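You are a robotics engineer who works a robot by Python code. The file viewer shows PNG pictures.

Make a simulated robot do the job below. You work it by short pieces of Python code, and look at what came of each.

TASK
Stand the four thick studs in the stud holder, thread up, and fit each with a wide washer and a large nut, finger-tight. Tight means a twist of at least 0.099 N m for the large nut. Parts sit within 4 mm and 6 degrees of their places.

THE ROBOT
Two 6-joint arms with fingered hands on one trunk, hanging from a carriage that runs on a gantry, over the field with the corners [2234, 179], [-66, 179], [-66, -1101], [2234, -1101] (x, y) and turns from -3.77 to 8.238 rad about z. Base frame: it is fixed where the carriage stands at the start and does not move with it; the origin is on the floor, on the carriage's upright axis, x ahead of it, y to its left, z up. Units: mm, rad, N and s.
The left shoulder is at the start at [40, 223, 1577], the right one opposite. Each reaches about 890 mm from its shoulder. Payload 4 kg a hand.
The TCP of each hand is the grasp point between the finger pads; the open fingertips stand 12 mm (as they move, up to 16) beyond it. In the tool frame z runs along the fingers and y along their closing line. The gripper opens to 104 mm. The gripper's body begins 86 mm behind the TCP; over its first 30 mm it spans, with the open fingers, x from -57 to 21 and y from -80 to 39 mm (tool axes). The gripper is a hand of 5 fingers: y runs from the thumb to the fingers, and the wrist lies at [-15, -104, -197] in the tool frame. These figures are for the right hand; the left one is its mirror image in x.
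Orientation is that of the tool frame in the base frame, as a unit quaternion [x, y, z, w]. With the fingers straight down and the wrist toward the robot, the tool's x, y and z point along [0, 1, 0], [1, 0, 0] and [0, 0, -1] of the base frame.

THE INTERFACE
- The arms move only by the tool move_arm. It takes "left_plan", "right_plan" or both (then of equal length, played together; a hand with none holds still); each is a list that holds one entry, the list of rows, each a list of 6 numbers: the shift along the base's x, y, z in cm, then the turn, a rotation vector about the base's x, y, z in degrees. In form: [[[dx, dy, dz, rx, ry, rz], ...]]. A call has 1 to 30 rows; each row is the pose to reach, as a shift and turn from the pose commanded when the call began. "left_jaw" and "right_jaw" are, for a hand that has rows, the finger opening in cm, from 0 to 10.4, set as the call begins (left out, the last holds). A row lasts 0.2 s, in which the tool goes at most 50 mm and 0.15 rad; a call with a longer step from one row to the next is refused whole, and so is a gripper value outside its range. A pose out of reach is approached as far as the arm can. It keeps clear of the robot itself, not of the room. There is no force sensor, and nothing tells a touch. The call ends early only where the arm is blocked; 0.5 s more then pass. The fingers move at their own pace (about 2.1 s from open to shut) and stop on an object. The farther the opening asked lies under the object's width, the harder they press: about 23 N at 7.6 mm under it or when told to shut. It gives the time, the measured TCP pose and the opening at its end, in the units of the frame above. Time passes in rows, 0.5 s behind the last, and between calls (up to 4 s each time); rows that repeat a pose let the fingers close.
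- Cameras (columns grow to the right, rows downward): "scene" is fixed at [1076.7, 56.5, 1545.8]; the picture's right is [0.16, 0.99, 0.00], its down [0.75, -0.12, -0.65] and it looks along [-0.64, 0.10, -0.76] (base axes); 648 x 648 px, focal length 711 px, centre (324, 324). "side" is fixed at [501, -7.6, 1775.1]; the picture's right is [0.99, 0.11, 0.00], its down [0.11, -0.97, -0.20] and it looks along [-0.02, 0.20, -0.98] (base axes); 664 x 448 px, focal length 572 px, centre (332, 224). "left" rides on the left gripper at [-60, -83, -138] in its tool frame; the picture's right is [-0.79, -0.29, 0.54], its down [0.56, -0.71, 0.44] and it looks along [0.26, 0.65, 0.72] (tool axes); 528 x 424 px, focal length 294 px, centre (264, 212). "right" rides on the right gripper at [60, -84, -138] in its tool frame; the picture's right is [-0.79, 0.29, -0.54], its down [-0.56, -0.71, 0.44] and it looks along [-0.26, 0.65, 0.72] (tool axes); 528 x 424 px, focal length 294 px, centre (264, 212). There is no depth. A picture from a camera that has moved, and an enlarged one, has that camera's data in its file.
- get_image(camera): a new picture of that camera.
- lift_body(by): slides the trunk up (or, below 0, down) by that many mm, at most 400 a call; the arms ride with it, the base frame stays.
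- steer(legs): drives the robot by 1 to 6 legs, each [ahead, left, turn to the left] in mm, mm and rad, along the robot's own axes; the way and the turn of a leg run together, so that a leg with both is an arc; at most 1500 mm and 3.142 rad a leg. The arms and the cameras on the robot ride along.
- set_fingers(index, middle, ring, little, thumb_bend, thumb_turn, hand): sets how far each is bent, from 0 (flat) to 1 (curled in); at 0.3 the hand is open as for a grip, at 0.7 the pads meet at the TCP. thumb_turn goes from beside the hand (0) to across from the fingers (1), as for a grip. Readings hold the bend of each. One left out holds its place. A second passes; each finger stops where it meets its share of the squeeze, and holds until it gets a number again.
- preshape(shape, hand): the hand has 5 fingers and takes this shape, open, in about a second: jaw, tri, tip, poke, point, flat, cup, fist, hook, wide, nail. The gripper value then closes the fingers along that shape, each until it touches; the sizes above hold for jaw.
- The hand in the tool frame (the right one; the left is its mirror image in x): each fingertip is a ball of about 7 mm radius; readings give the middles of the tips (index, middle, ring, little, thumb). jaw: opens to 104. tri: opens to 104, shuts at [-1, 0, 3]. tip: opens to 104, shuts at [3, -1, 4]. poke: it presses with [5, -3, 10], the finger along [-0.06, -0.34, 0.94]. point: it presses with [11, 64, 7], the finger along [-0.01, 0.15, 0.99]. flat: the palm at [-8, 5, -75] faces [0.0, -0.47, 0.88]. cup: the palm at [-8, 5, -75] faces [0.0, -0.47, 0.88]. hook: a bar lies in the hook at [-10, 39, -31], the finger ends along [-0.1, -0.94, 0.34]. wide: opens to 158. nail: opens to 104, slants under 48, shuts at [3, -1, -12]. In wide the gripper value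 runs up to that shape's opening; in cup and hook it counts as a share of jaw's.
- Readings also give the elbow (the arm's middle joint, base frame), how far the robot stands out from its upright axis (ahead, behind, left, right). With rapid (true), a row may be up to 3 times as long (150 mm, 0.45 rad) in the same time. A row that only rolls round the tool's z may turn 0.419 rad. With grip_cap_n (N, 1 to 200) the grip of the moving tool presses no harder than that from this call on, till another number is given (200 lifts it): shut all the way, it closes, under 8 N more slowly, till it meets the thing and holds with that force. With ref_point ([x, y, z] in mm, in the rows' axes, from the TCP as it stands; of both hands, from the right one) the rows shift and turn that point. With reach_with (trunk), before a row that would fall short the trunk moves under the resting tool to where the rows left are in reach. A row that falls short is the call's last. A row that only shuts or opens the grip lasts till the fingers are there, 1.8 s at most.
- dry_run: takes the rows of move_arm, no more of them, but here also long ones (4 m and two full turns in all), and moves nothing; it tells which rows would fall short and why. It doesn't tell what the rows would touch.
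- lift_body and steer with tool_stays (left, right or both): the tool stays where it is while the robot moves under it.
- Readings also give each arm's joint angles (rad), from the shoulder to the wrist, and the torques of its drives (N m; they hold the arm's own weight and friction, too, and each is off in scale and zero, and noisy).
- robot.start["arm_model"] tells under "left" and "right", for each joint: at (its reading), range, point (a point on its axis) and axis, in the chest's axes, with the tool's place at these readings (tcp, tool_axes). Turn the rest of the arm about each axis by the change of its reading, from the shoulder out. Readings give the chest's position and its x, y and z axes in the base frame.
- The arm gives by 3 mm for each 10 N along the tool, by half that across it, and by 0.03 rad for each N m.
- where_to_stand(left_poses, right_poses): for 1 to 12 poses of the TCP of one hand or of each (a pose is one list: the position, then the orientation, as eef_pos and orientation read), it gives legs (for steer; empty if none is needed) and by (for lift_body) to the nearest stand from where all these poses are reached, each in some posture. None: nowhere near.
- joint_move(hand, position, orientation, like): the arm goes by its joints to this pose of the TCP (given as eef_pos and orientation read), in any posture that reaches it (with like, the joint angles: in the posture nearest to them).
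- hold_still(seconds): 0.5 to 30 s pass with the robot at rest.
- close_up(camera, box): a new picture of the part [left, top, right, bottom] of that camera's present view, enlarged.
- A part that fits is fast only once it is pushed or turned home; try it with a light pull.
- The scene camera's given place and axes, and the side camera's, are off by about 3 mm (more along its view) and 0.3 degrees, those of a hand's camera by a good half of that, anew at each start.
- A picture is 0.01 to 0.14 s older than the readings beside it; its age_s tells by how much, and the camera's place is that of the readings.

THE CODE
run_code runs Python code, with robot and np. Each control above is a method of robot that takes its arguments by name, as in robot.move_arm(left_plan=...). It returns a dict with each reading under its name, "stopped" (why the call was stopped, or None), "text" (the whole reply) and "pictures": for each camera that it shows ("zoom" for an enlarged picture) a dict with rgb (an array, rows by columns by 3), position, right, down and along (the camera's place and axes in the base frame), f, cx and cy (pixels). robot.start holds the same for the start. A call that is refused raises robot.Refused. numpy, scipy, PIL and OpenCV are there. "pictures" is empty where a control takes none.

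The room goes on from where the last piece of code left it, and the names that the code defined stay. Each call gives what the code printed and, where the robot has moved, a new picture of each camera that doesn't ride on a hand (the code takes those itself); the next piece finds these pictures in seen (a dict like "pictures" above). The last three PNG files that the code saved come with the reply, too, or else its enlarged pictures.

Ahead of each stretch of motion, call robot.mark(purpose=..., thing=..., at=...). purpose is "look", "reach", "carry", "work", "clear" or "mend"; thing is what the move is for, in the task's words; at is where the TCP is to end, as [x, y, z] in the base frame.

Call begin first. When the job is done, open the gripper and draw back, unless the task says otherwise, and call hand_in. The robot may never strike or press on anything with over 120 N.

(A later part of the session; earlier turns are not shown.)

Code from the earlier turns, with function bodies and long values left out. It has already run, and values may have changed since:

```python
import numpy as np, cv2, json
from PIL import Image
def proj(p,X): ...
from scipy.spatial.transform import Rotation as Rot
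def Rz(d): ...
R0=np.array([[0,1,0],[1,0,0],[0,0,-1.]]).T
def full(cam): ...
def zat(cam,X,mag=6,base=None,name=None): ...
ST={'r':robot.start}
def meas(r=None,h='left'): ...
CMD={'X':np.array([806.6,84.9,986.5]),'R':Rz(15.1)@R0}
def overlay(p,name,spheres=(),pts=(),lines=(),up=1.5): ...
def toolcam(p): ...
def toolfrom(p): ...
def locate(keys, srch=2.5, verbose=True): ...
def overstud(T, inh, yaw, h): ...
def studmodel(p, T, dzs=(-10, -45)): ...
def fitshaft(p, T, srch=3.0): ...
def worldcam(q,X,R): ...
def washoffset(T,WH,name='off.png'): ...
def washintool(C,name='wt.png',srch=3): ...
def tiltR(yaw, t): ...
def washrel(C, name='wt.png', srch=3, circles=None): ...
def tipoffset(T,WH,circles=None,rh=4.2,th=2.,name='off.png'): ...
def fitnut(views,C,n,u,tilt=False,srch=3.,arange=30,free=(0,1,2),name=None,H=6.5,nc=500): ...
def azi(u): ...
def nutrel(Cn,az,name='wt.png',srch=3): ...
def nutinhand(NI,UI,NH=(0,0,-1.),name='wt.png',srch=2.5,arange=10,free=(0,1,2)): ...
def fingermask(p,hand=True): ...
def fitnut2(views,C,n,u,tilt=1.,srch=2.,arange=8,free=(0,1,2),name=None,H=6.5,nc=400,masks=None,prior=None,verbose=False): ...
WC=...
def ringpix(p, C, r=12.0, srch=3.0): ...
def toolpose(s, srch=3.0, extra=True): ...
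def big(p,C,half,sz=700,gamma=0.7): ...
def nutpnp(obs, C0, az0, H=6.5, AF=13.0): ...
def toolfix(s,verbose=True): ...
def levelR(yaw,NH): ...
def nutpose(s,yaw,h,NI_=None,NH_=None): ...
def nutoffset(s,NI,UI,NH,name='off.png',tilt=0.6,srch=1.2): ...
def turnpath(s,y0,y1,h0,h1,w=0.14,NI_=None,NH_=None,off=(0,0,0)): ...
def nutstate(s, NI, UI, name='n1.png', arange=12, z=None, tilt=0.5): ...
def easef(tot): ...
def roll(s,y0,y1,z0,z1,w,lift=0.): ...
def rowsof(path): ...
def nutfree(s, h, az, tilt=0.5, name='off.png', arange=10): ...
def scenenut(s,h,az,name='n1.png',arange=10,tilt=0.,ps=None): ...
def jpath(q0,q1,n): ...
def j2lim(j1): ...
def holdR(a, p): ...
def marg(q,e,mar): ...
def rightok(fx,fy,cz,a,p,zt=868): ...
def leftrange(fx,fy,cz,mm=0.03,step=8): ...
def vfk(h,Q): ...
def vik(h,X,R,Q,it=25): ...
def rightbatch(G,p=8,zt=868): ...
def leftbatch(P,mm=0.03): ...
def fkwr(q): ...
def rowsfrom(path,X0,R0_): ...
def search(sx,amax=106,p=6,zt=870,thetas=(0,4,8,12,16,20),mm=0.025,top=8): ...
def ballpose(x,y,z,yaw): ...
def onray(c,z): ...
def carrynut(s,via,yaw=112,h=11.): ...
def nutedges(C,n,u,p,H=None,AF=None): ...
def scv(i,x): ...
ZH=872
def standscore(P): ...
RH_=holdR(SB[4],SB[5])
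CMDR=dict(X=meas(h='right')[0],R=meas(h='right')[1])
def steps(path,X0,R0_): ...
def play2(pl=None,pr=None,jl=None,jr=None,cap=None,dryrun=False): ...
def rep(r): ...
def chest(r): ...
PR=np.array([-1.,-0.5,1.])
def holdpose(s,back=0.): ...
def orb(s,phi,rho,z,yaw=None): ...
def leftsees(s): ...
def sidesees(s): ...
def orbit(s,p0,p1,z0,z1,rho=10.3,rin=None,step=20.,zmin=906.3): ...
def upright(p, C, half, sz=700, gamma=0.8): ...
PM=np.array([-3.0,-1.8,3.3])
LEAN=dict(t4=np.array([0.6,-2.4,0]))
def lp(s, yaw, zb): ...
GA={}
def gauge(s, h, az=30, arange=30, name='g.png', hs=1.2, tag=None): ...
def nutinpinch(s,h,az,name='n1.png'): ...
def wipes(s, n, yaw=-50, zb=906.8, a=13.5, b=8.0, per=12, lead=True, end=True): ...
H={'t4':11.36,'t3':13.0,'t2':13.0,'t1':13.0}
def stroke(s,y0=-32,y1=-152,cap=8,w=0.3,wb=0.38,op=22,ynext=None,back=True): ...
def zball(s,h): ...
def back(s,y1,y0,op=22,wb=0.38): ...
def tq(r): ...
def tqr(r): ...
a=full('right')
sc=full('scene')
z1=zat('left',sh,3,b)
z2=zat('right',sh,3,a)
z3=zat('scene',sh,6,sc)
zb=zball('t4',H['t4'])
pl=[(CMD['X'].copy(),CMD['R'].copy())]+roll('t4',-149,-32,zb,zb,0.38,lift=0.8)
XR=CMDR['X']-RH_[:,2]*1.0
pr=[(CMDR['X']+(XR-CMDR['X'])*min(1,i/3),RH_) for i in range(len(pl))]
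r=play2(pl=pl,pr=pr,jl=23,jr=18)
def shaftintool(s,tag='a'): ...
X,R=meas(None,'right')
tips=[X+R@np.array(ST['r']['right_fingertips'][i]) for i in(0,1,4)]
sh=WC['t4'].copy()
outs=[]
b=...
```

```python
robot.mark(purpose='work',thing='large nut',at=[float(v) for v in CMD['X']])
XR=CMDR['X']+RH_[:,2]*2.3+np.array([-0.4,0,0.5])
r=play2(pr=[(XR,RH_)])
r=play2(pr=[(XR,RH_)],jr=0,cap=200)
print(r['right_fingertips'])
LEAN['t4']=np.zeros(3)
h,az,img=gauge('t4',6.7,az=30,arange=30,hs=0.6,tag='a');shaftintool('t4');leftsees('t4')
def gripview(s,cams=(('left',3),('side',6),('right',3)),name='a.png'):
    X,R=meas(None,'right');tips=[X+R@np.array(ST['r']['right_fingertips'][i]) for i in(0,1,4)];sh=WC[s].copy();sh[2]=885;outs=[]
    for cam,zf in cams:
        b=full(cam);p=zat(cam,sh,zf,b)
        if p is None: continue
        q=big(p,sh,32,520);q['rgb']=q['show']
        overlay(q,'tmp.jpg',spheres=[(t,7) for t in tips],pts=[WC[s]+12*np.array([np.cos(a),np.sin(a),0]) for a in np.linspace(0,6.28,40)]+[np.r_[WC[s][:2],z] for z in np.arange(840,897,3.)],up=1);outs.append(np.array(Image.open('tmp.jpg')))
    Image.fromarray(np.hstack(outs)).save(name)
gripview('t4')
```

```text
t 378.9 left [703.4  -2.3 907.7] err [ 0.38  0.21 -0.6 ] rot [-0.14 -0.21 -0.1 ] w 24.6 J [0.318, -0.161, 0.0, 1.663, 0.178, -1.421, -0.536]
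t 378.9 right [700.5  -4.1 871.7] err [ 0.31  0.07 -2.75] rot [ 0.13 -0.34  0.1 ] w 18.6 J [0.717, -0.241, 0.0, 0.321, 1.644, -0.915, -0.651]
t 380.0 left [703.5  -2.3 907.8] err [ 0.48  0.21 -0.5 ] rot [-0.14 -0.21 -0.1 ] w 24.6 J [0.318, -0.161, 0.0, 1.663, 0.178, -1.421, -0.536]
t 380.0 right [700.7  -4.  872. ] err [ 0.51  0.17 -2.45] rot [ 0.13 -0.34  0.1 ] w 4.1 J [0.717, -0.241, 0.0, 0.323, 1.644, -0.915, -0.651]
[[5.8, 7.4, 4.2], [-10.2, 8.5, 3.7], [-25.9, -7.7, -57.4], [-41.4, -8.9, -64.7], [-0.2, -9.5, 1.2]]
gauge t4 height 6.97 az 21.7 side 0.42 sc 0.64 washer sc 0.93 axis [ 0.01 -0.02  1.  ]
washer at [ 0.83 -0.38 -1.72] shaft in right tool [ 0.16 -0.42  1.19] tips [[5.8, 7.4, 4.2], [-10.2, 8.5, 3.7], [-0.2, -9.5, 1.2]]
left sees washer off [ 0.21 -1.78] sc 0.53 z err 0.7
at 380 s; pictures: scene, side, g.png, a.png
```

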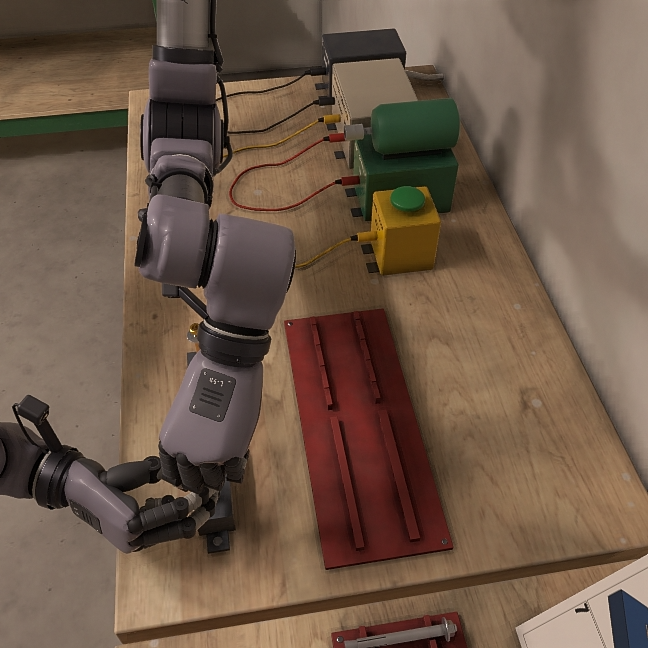

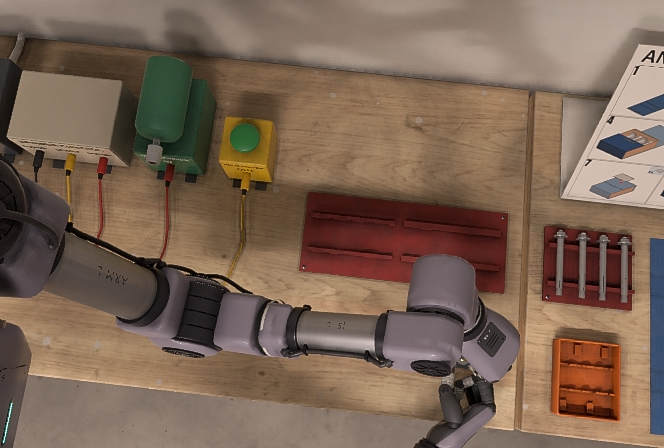

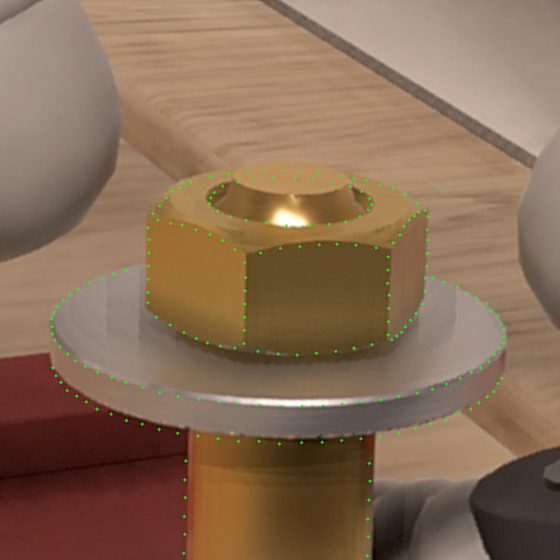

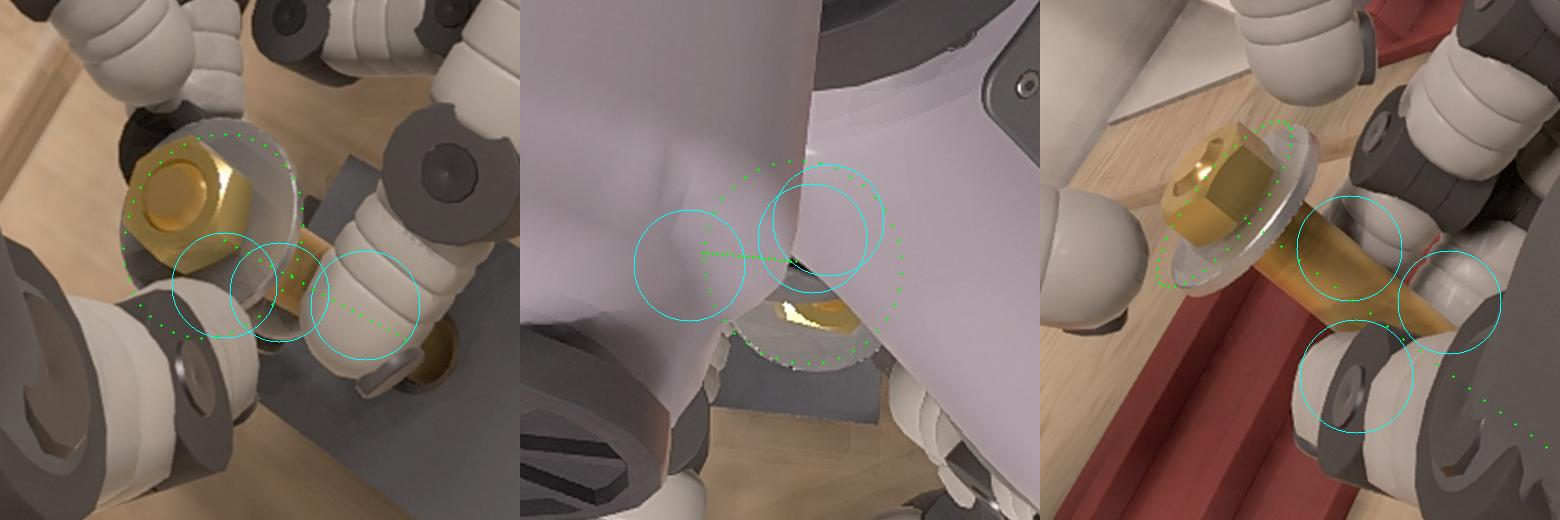

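```python
LEAN['t4']=np.array([0.6,-1.3,0.]);H['t4']=6.8
def tight(s,y0,y1,zb=904.8,w=0.2):
    r=play2(pl=[lp(s,y0,zb)]+roll(s,y0,y1,zb,zb,w),jl=0,cap=200);print('torques',tq(r),tqr(r),'tips',np.array(r['left_fingertips'])[[0,4]].tolist(),np.array(r['right_fingertips'])[[0,1,4]].tolist());return r
r=play2(pl=[(CMD['X'].copy(),CMD['R'].copy())]+roll('t4',-32,-149,904.8,904.8,0.2),jl=0,cap=200)
print('torques',tq(r),tqr(r),'tips',np.array(r['left_fingertips'])[[0,4]].tolist(),np.array(r['right_fingertips'])[[0,1,4]].tolist())
t=nutinpinch('t4',6.5,15)
p=zat('right',WC['t4']+[0,0,3],4,full('right'));Image.fromarray(upright(p,WC['t4']+[0,0,2.5],22,620)).save('a.png')
```

```text
t 384.2 left [702.6  -9.  912.9] err [ 2.6 -1.1  4.8] rot [0.11 0.2  0.33] w 4.5 J [1.028, -0.14, 0.0, 0.442, 0.346, -1.981, -2.407]
t 384.2 right [702.2  -3.1 872.5] err [ 2.01  1.07 -1.95] rot [ 0.08 -0.4   0.15] w 2.6 J [0.723, -0.243, 0.0, 0.314, 1.648, -0.911, -0.658]
torques [17.9   1.86  0.78  4.65 -1.13  0.56 -0.01] [17.56 -2.37  0.28  6.95  0.91 -0.87  0.11] tips [[-6.0, 2.0, 2.3], [1.7, -5.8, 0.3]] [[5.8, 7.4, 4.2], [-10.2, 8.5, 3.7], [-0.2, -9.5, 1.2]]
nut top in tool [-4.49 -3.89  7.11] az 16.9 sc 0.47 tips [[-6.0, 2.0, 2.3], [1.7, -5.8, 0.3]]
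at 384 s; pictures: scene, side, n1.png, a.png
```

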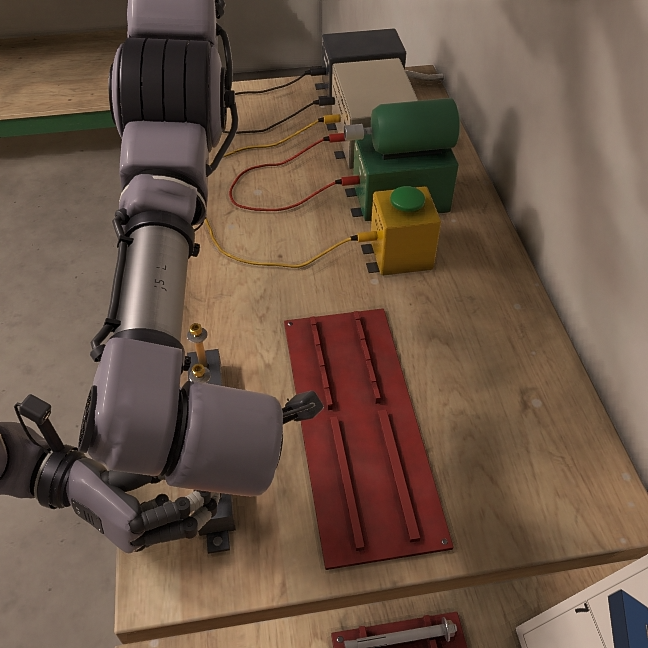

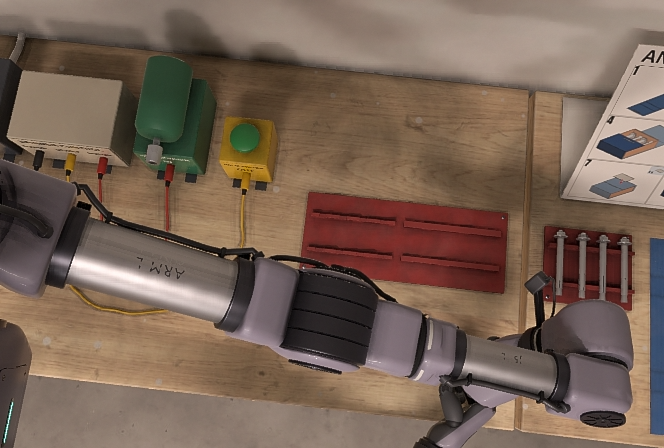

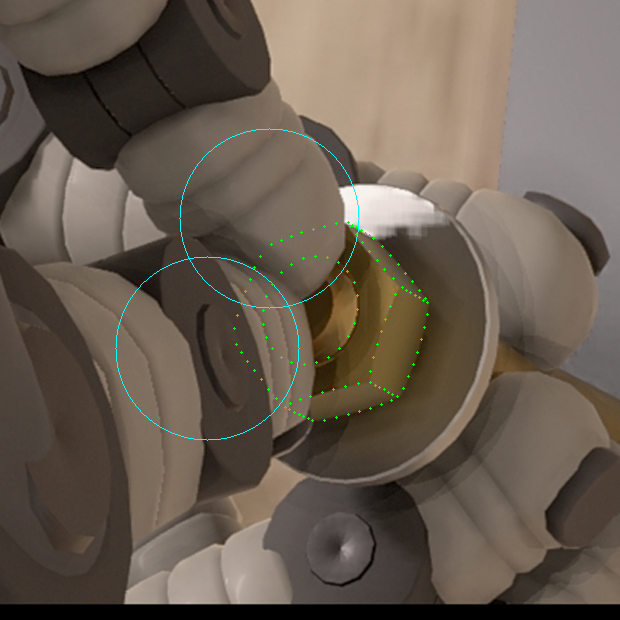

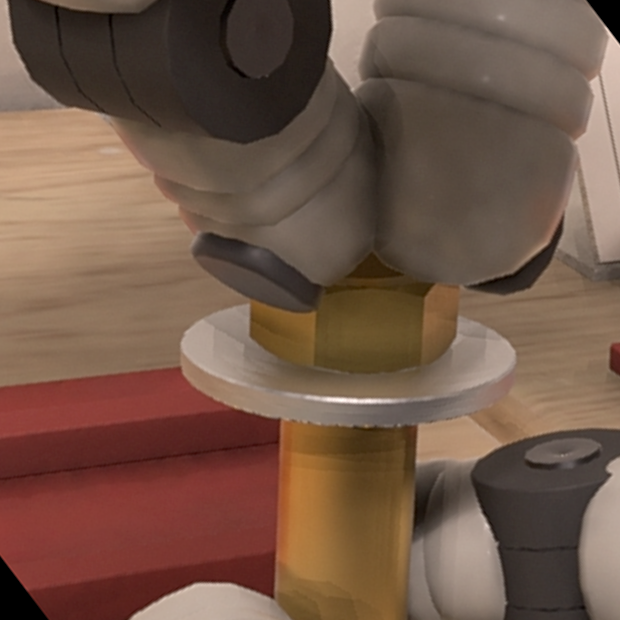

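```python
def Rx(d): return Rot.from_rotvec([np.radians(d),0,0]).as_matrix()
def lpt(s,yaw,zb,tau=0.):
    R=Rz(yaw)@R0@Rx(tau);return np.array([WC[s][0],WC[s][1],zb])+LEAN.get(s,0)-R@PM,R
def rollt(s,y0,y1,z0,z1,t0,t1,w,lift=0.):
    return [lpt(s,y0+(y1-y0)*a,z0+(z1-z0)*a+lift*min(1,4*a,4*(1-a)),t0+(t1-t0)*a) for a in easef(abs(np.radians(y1-y0))/w)]
X,R=lpt('t4',-32,904,-5);print('thumb',X+R@[0,-13.5,2.0],'index',X+R@[-6,9.5,4.2])
for y0 in(-30,-35,-40,-45):
    print(y0,end=' ');play2(pl=rollt('t4',-149,y0,904.8,903,0,-5,0.3),dryrun=True)
for y1 in(-100,-110,-120,-130):
    print(y1,end=' ');play2(pl=rollt('t4',-149,-45,904.8,903,0,-5,0.3)+rollt('t4',-45,y1,902,902,-5,-5,0.3),dryrun=True)
print(ST['r']['left_bend'])
```

```text
thumb [691.61   4.38 904.28] index [708.02 -12.95 904.09]
-30 DRY every row is in reach
-35 DRY every row is in reach
-40 DRY every row is in reach
-45 DRY every row is in reach
-100 DRY every row is in reach
-110 DRY every row is in reach
-120 DRY every row is in reach
-130 DRY every row is in reach
[0.72, 1.0, 1.0, 1.0, 0.68, 1.0]
at 384 s; pictures: scene, side
```

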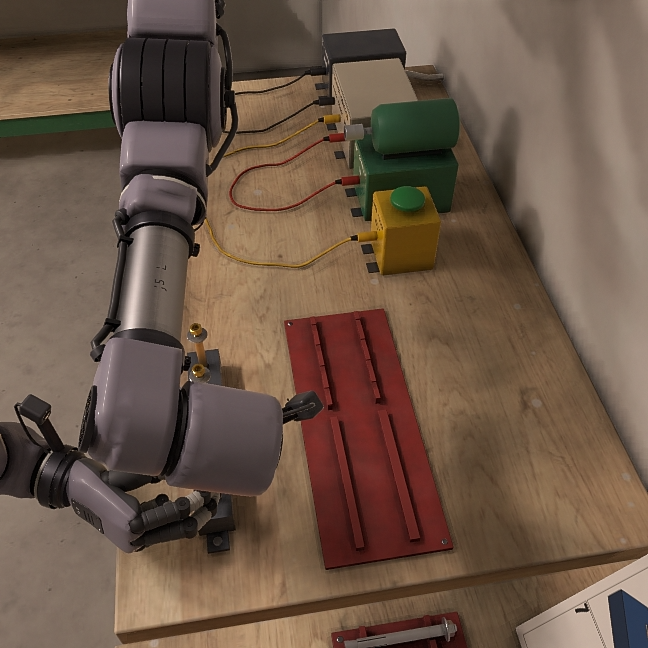

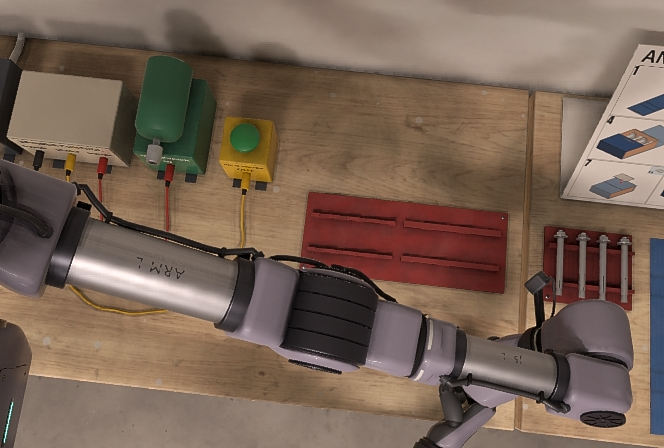

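```python
def ljoints(poses,q0=None,h='left'):
    r=ST['r'];c=np.array(r['chest position']);A=np.array(r['chest axes']).T;Q=np.array([q0 if q0 is not None else r[h+'_joint angles']]);out=[]
    for X,R in poses:
        Q,m=vik(h,(A.T@(X-c))[None],A.T@R,Q,30);out.append(np.r_[Q[0],Q[0,1]-j2lim(Q[0,0]),m])
    return np.array(out)
np.set_printoptions(precision=3,suppress=True,linewidth=160)
for tau in(0,-5):
    ys=[-149,-140,-130,-120,-100,-80,-60,-45,-40,-35,-32,-26]
    J=ljoints([lpt('t4',y,903,tau) for y in ys])
    print('tau',tau)
    for y,j in zip(ys,J): print(y,j)
np.set_printoptions(precision=2)
```

```text
tau 0
-149 [ 1.02  -0.138  0.     0.439  0.34  -1.967 -2.418  0.262  0.04 ]
-140 [ 0.935 -0.115  0.     0.625  0.42  -2.003 -2.248  0.281  0.005]
-130 [ 0.858 -0.091  0.     0.787  0.502 -2.003 -2.062  0.287  0.004]
-120 [ 0.788 -0.069  0.     0.93   0.569 -1.978 -1.881  0.292  0.029]
-100 [ 0.656 -0.037  0.     1.178  0.642 -1.878 -1.539  0.285  0.129]
-80 [ 0.533 -0.03   0.     1.38   0.618 -1.741 -1.225  0.244  0.244]
-60 [ 0.426 -0.058  0.     1.535  0.492 -1.598 -0.931  0.176  0.176]
-45 [ 0.36  -0.106  0.     1.614  0.338 -1.497 -0.719  0.113  0.113]
-40 [ 0.341 -0.126  0.     1.633  0.277 -1.465 -0.649  0.09   0.09 ]
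-35 [ 0.324 -0.148  0.     1.648  0.213 -1.433 -0.578  0.065  0.065]
-32 [ 0.314 -0.162  0.     1.655  0.172 -1.415 -0.535  0.05   0.05 ]
-26 [ 0.297 -0.191  0.     1.664  0.088 -1.378 -0.448  0.018  0.018]
tau -5
-149 [ 1.018 -0.117  0.     0.442  0.394 -2.037 -2.412  0.283 -1.   ]
-140 [ 1.026 -0.091  0.     0.429  0.482 -1.969 -2.286  0.309 -1.   ]
-130 [ 0.947 -0.063  0.     0.596  0.579 -1.967 -2.103  0.337  0.04 ]
-120 [ 0.836 -0.037  0.     0.823  0.665 -1.969 -1.9    0.337  0.039]
-100 [ 0.665  0.004  0.     1.143  0.763 -1.867 -1.542  0.329  0.14 ]
-80 [ 0.519  0.017  0.     1.386  0.745 -1.71  -1.225  0.284  0.284]
-60 [ 0.393 -0.014  0.     1.567  0.607 -1.546 -0.933  0.21   0.21 ]
-45 [ 0.317 -0.07   0.     1.659  0.432 -1.434 -0.726  0.142  0.142]
-40 [ 0.296 -0.095  0.     1.681  0.363 -1.398 -0.657  0.115  0.115]
-35 [ 0.276 -0.122  0.     1.697  0.289 -1.363 -0.589  0.085  0.085]
-32 [ 0.265 -0.139  0.     1.705  0.243 -1.343 -0.548  0.066  0.066]
-26 [ 0.246 -0.175  0.     1.716  0.147 -1.302 -0.465  0.027  0.027]
at 384 s; pictures: none, as the robot has not moved
```

```python
X0,R0_=CMD['X'].copy(),CMD['R'].copy()
pl=[(X0+[0,0,1.5],R0_)]+rollt('t4',-149,-31,906.3,904.8,0,-5,0.3)
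print(steps(pl,X0,R0_))
r=play2(pl=pl,jl=21)
h,az,img=gauge('t4',6.6,az=30,arange=30,hs=0.6,tag='a')
def tipview(s,tag='a',name='a.png'):
    p0,W,n,x=GA[tag];base=full('right');p=zat('right',WC[s]+[0,0,5],3,base);X,R=meas();Xc,Rc=toolfrom(full('left'));print('left by camera pose',Xc,'read',X)
    tips=[X+R@np.array(ST['r']['left_fingertips'][i]) for i in(0,4)];print('tips',tips,'W',W)
    q=dict(p);q['rgb']=p['rgb'].copy()
    for c in tips:
        u=proj(p,c);d=(c-p['position'])@p['along']
        v=c-p['position'];v/=np.linalg.norm(v);a=np.cross(v,[0,0,1.]);a/=np.linalg.norm(a);b=np.cross(v,a)
        for t in np.linspace(0,6.28,60):
            U=proj(p,c+7*(a*np.cos(t)+b*np.sin(t)));cv2.circle(q['rgb'],(int(round(U[0])),int(round(U[1]))),0,(0,255,255),-1)
    for t in np.linspace(0,6.28,60):
        U=proj(p,W+12*np.array([np.cos(t),np.sin(t),0]));cv2.circle(q['rgb'],(int(round(U[0])),int(round(U[1]))),0,(0,255,0),-1)
    Image.fromarray(upright(q,W+[0,0,5],30,900)).save(name)
tipview('t4')
```

```text
(np.float64(1.5), np.float64(0.29447474427194603))
t 386.4 left [702.5  -1.7 908.1] err [-0.34  0.9  -0.14] rot [-0.35  0.14  0.27] w 20.9 J [0.265, -0.143, 0.0, 1.71, 0.229, -1.34, -0.525]
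t 386.4 right [700.   -4.3 873.5] err [-0.19 -0.13 -0.95] rot [ 0.06 -0.29  0.16] w 2.3 J [0.723, -0.241, 0.0, 0.312, 1.648, -0.915, -0.656]
gauge t4 height 6.52 az 17.9 side 0.27 sc 0.74 washer sc 0.95 axis [ 0.01 -0.04  1.  ]
left by camera pose [703.65  -0.47 907.92] read [702.5  -1.7 908.1]
tips [array([713.78, -16.57, 905.56]), array([685.95,   7.75, 903.4 ])] W [701.62  -3.89 897.06]
at 386 s; pictures: scene, side, g.png, a.png
```

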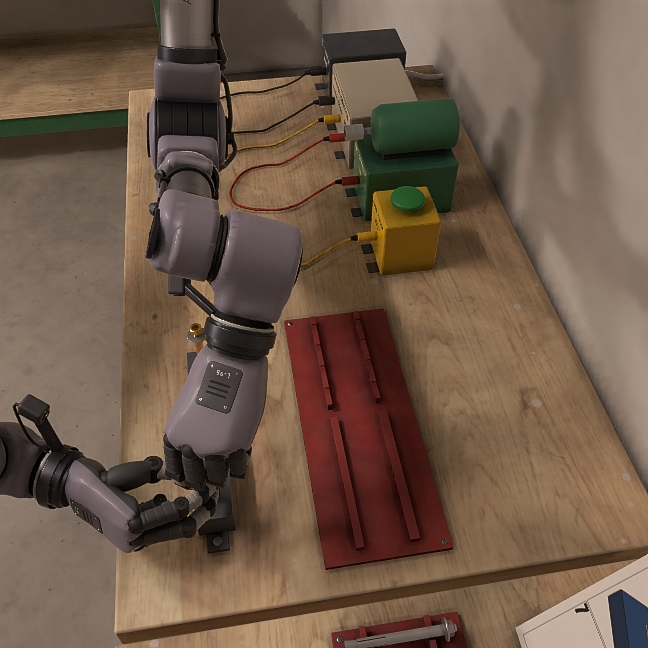

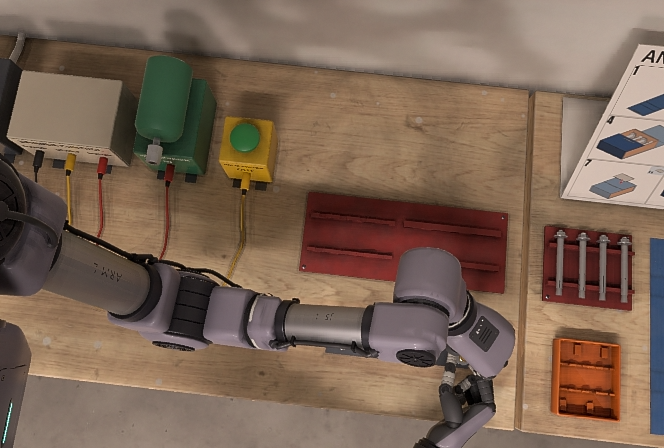

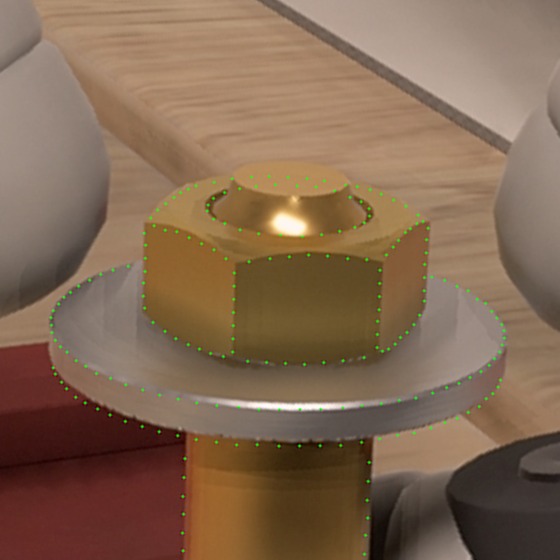

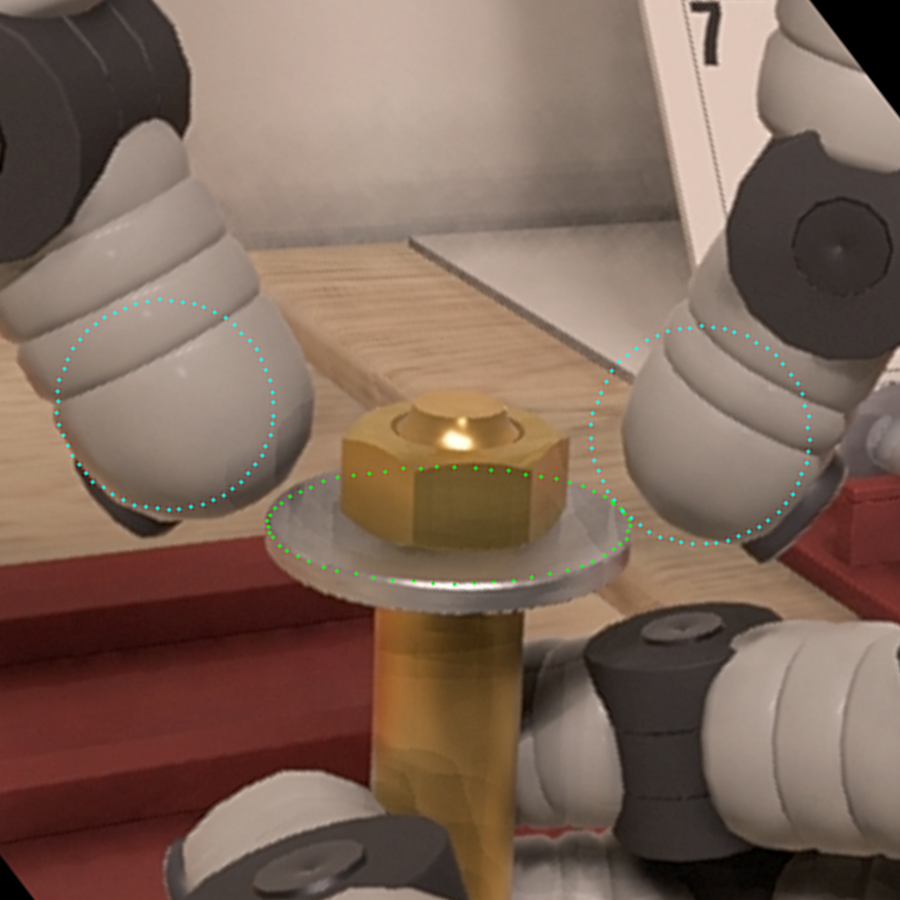

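```python
LEAN['t4']=np.array([1.2,-1.5,0.])
r=play2(pl=[lpt('t4',-30,905.1,-2)])
pl=[lpt('t4',-30,905.1,-2),lpt('t4',-30,901.8,-2)]+rollt('t4',-30,-80,901.5,901.5,-2,-2,0.14)
r=play2(pl=pl,jl=0,cap=16)
def state(s,h=6.5,az=15):
    r=ST['r'];print('torques',tq(r),tqr(r),'tips',np.array(r['left_fingertips'])[[0,4]].tolist(),np.array(r['right_fingertips'])[[0,1,4]].tolist())
    base=full('left');p=zat('left',WC[s]+[0,0,4],5,base);b=big(p,WC[s]+LEAN.get(s,0)+[0,0,4],22,620)['show']
    p=zat('right',WC[s]+[0,0,3],4,full('right'));Image.fromarray(np.hstack([b,upright(p,WC[s]+LEAN.get(s,0)+[0,0,2.5],22,620)])).save('a.png')
state('t4');t=nutinpinch('t4',6.5,40)
```

```text
t 387.0 left [703.4  -0.3 909.6] err [-0.16  2.54  1.14] rot [-0.22 -0.29  0.26] w 20.9 J [0.29, -0.164, 0.0, 1.688, 0.171, -1.375, -0.504]
t 387.0 right [700.   -4.  873.4] err [-0.19  0.17 -1.05] rot [ 0.07 -0.29  0.03] w 2.3 J [0.723, -0.241, 0.0, 0.312, 1.649, -0.915, -0.658]
t 389.8 left [706.5  -4.2 909. ] err [2.65 1.54 4.14] rot [-0.08  0.06  0.44] w 4.7 J [0.536, -0.01, 0.0, 1.379, 0.67, -1.728, -1.216]
t 389.8 right [702.   -2.4 872.8] err [ 1.81  1.77 -1.65] rot [ 0.13 -0.34  0.1 ] w 2.3 J [0.721, -0.243, 0.0, 0.312, 1.649, -0.913, -0.658]
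torques [13.16  1.35  0.79  4.59 -0.75  0.25 -0.15] [17.78 -2.04  0.71  6.69  0.48 -0.43  0.11] tips [[-6.3, 8.9, 5.4], [0.3, -11.9, 3.1]] [[5.5, 5.7, 2.1], [-9.7, 6.7, 2.7], [-1.4, -10.4, 2.7]]
nut top in tool [-4.35 -0.73  5.1 ] az 31.6 sc 0.37 tips [[-6.3, 8.9, 5.4], [0.3, -11.9, 3.1]]
at 390 s; pictures: scene, side, a.png, n1.png
```

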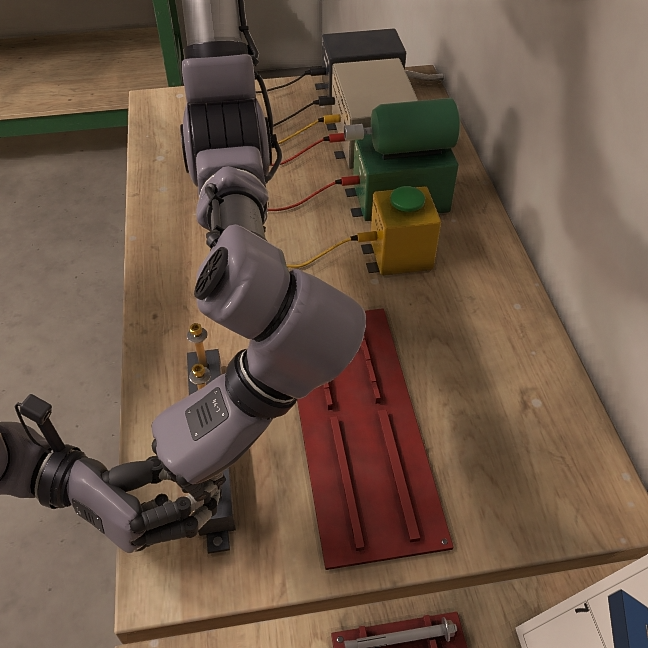

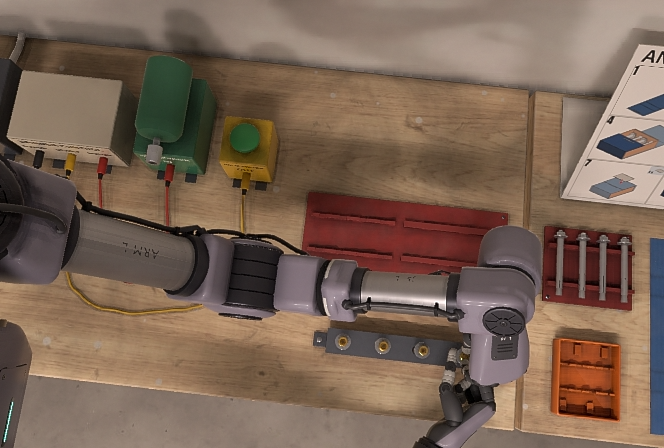

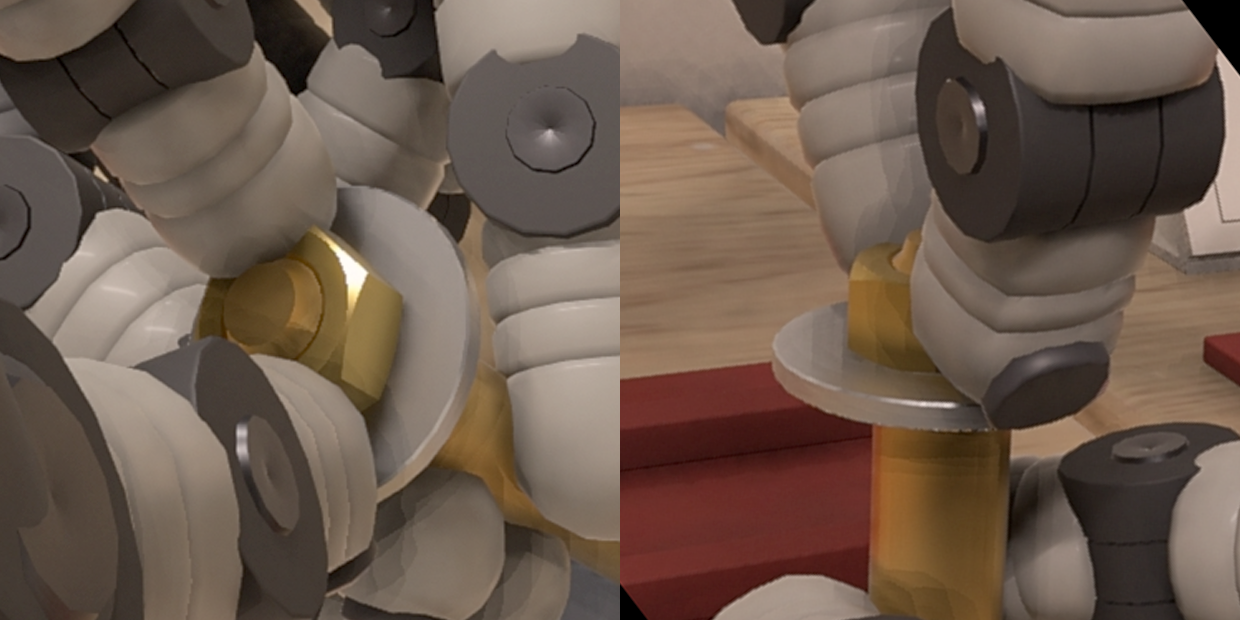

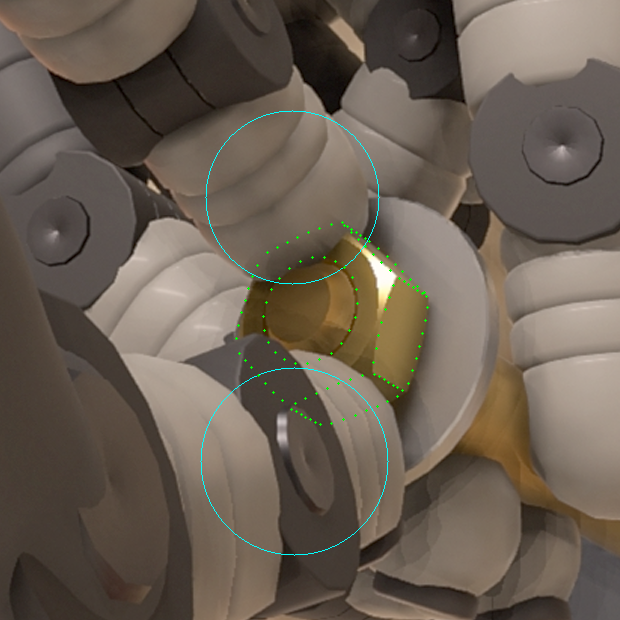

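```python
r=play2(pl=rollt('t4',-80,-120,901.5,901.5,-2,-2,0.14))
state('t4');t=nutinpinch('t4',6.5,52)
for i in range(4):
    g=robot.get_image(camera='left');print({k:g[k] for k in g if 'torque' in k or 'width' in k})
```

```text
t 391.5 left [705.2  -7.8 908. ] err [ 2.84 -0.24  3.14] rot [-0.25  0.01  0.21] w 4.4 J [0.82, -0.056, 0.0, 0.873, 0.614, -1.969, -1.883]
t 391.5 right [699.6   1.8 871.7] err [-0.59  5.97 -2.75] rot [ 0.23 -0.21  0.09] w 2.4 J [0.719, -0.246, 0.0, 0.314, 1.649, -0.911, -0.66]
torques [16.79  4.87  0.91  4.72 -1.53 -0.75  0.13] [18.16  1.87  0.47  7.56  0.8   0.19  0.15] tips [[-6.3, 8.9, 4.6], [1.1, -8.8, 1.8]] [[5.7, 4.5, 2.9], [-9.7, 6.7, 2.7], [0.2, -8.6, 1.8]]
nut top in tool [-7.79 -2.32  3.5 ] az 14.2 sc 0.57 tips [[-6.3, 8.9, 4.6], [1.1, -8.8, 1.8]]
{}
{}
{}
{}
at 391 s; pictures: scene, side, a.png, n1.png
```

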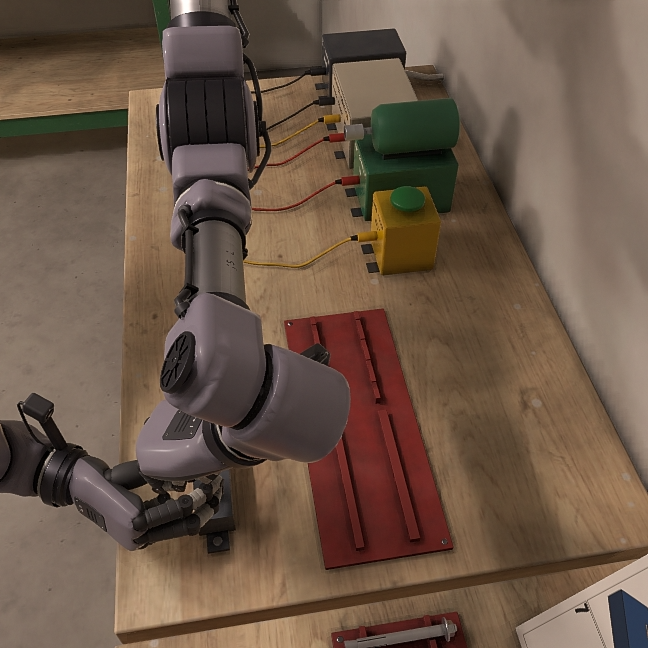

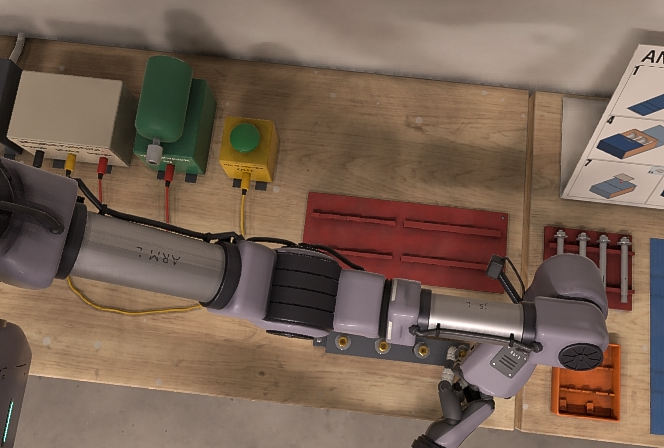

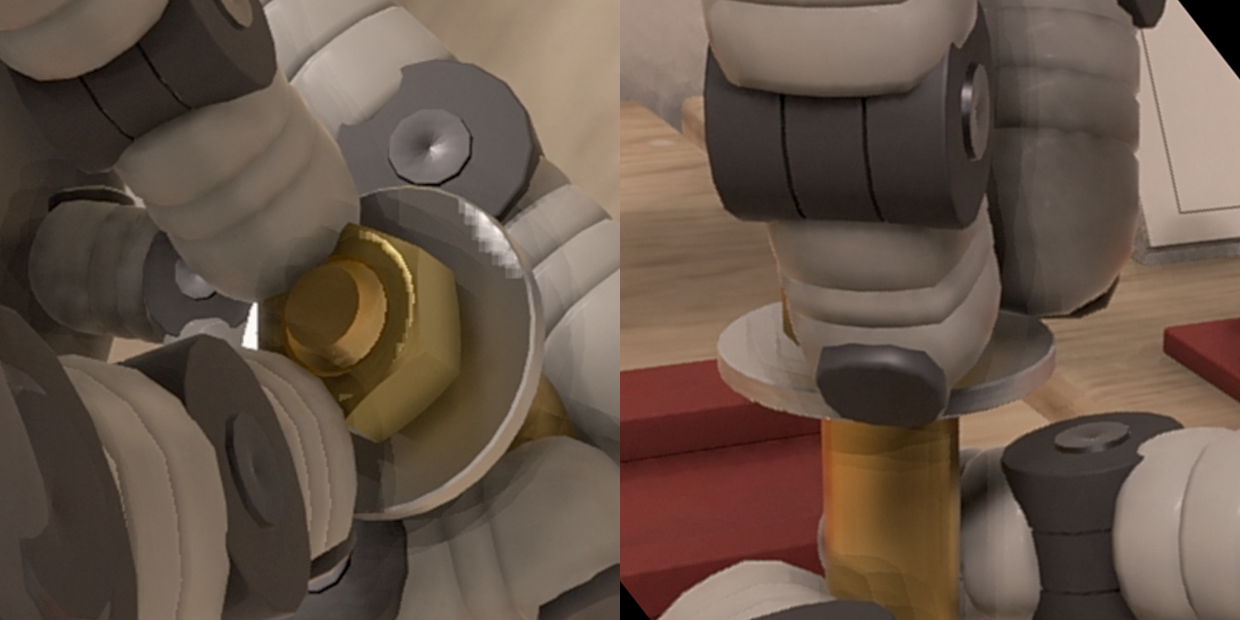

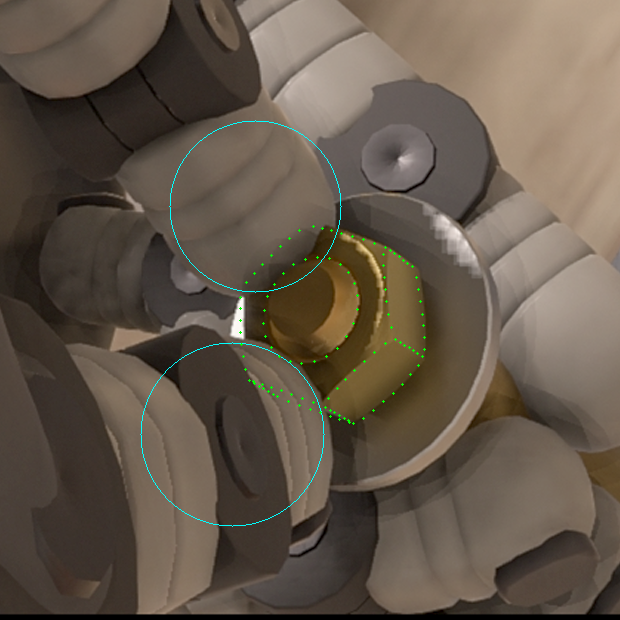

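```python
LEAN['t4']=np.array([1.0,-2.6,0.])
PM_tip=PM.copy();PMT=np.array([1.8,1.0,3.3])
X0,R0_=CMD['X'].copy(),CMD['R'].copy()
fr=easef(np.radians(88)/0.3);pl=[(X0+[0,0,4.5],R0_)]
for a in fr:
    R=Rz(-120+88*a)@R0@Rx(-2);pl.append((WC['t4']*[1,1,0]+[0,0,906+14*min(1,1.6*a)]+LEAN['t4']-R@(PM_tip+(PMT-PM_tip)*a),R))
print(steps(pl,X0,R0_));print(ljoints(pl[-2:]))
r=play2(pl=pl,jl=24)
PM=PMT.copy()
r=robot.preshape(shape='tri',hand='left');rep(r);print(r['left_fingertips'],r['right_fingertips'])
h,az,img=gauge('t4',6.5,az=30,arange=30,hs=0.5,tag='a');leftsees('t4');gripview('t4')
```

```text
(np.float64(4.5), np.float64(0.25598162362583493))
[[ 0.32 -0.14  0.    1.7   0.27 -1.48 -0.62  0.07  0.07]
 [ 0.3  -0.18  0.    1.72  0.18 -1.43 -0.53  0.03  0.03]]
Traceback (most recent call last):
  File "code264", line 9, in <module>
    r=play2(pl=pl,jl=24)
  File "code218", line 10, in play2
    r=robot.move_arm(**kw);ST['r']=r
Refused: row 3 steps farther than a row can; nothing moved
at 391 s; pictures: scene, side
```

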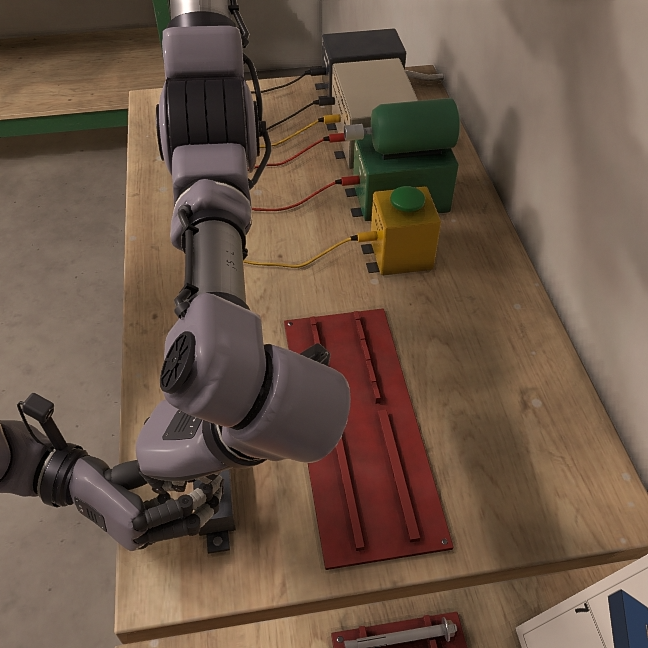

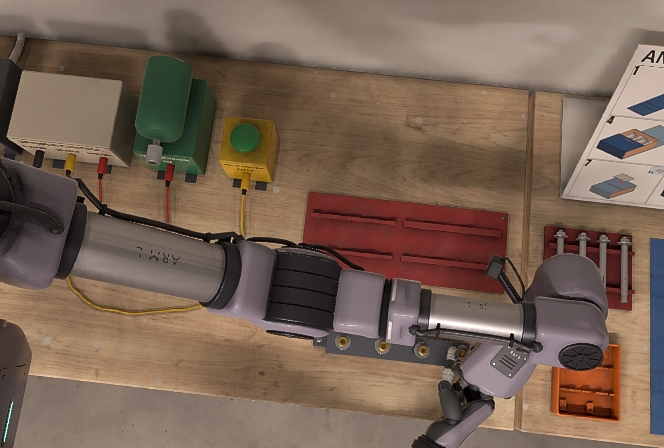

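```python
PM=PM_tip.copy()
X0,R0_=CMD['X'].copy(),CMD['R'].copy()
def lpm(s,yaw,zb,tau,pm):
    R=Rz(yaw)@R0@Rx(tau);return np.array([WC[s][0],WC[s][1],zb])+LEAN.get(s,0)-R@pm,R
pl=[(X0+[0,0,4.5],R0_)]
for a in easef(np.radians(74)/0.145):
    pl.append(lpm('t4',-120+74*a,906+15*min(1,1.8*a),-2,PM_tip+(PMT-PM_tip)*np.clip(2*a-1,0,1)))
print(steps(pl,X0,R0_));print(ljoints(pl[-1:]))
r=play2(pl=pl,jl=30)
PM=PMT.copy()
r=robot.preshape(shape='tri',hand='left');rep(r);print(r['left_fingertips'],r['right_fingertips'])
h,az,img=gauge('t4',6.5,az=30,arange=30,hs=0.5,tag='a');leftsees('t4');gripview('t4')
```

```text
(np.float64(4.5), np.float64(0.1435048496084231))
[[ 0.35 -0.1   0.    1.68  0.37 -1.53 -0.72  0.11  0.11]]
t 394.1 left [698.1  -3.2 924. ] err [-0.23  2.95 -0.26] rot [-0.2   0.24  0.04] w 29.2 J [0.349, -0.094, 0.0, 1.688, 0.384, -1.539, -0.709]
t 394.1 right [698.7  -0.5 872.3] err [-1.49  3.67 -2.15] rot [ 0.23 -0.21  0.09] w 2.1 J [0.721, -0.244, 0.0, 0.312, 1.649, -0.915, -0.658]
t 395.0 left [698.3  -3.2 924. ] err [-0.03  2.95 -0.26] rot [-0.13  0.38 -0.06] w 100.5 J [0.351, -0.094, 0.0, 1.686, 0.382, -1.539, -0.709]
t 395.0 right [699.1  -0.4 872.4] err [-1.09  3.77 -2.05] rot [ 0.34 -0.19  0.2 ] w 1.1 J [0.721, -0.244, 0.0, 0.312, 1.649, -0.915, -0.658]
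[[-10.6, 58.4, 3.0], [10.1, 53.9, 5.0], [25.2, -6.8, -55.7], [42.0, -9.0, -62.2], [0.4, -58.5, 1.7]] [[5.7, 4.5, 2.9], [-9.6, 6.3, 3.3], [-28.0, -3.9, -65.9], [-43.4, -7.0, -70.9], [-2.0, -7.3, 1.4]]
gauge t4 height 6.30 az 14.6 side -0.01 sc 0.74 washer sc 0.97 axis [ 0.02 -0.02  1.  ]
left sees washer off [ 0.87 -4.28] sc 0.61 z err 0.3
at 395 s; pictures: scene, side, g.png, a.png
```

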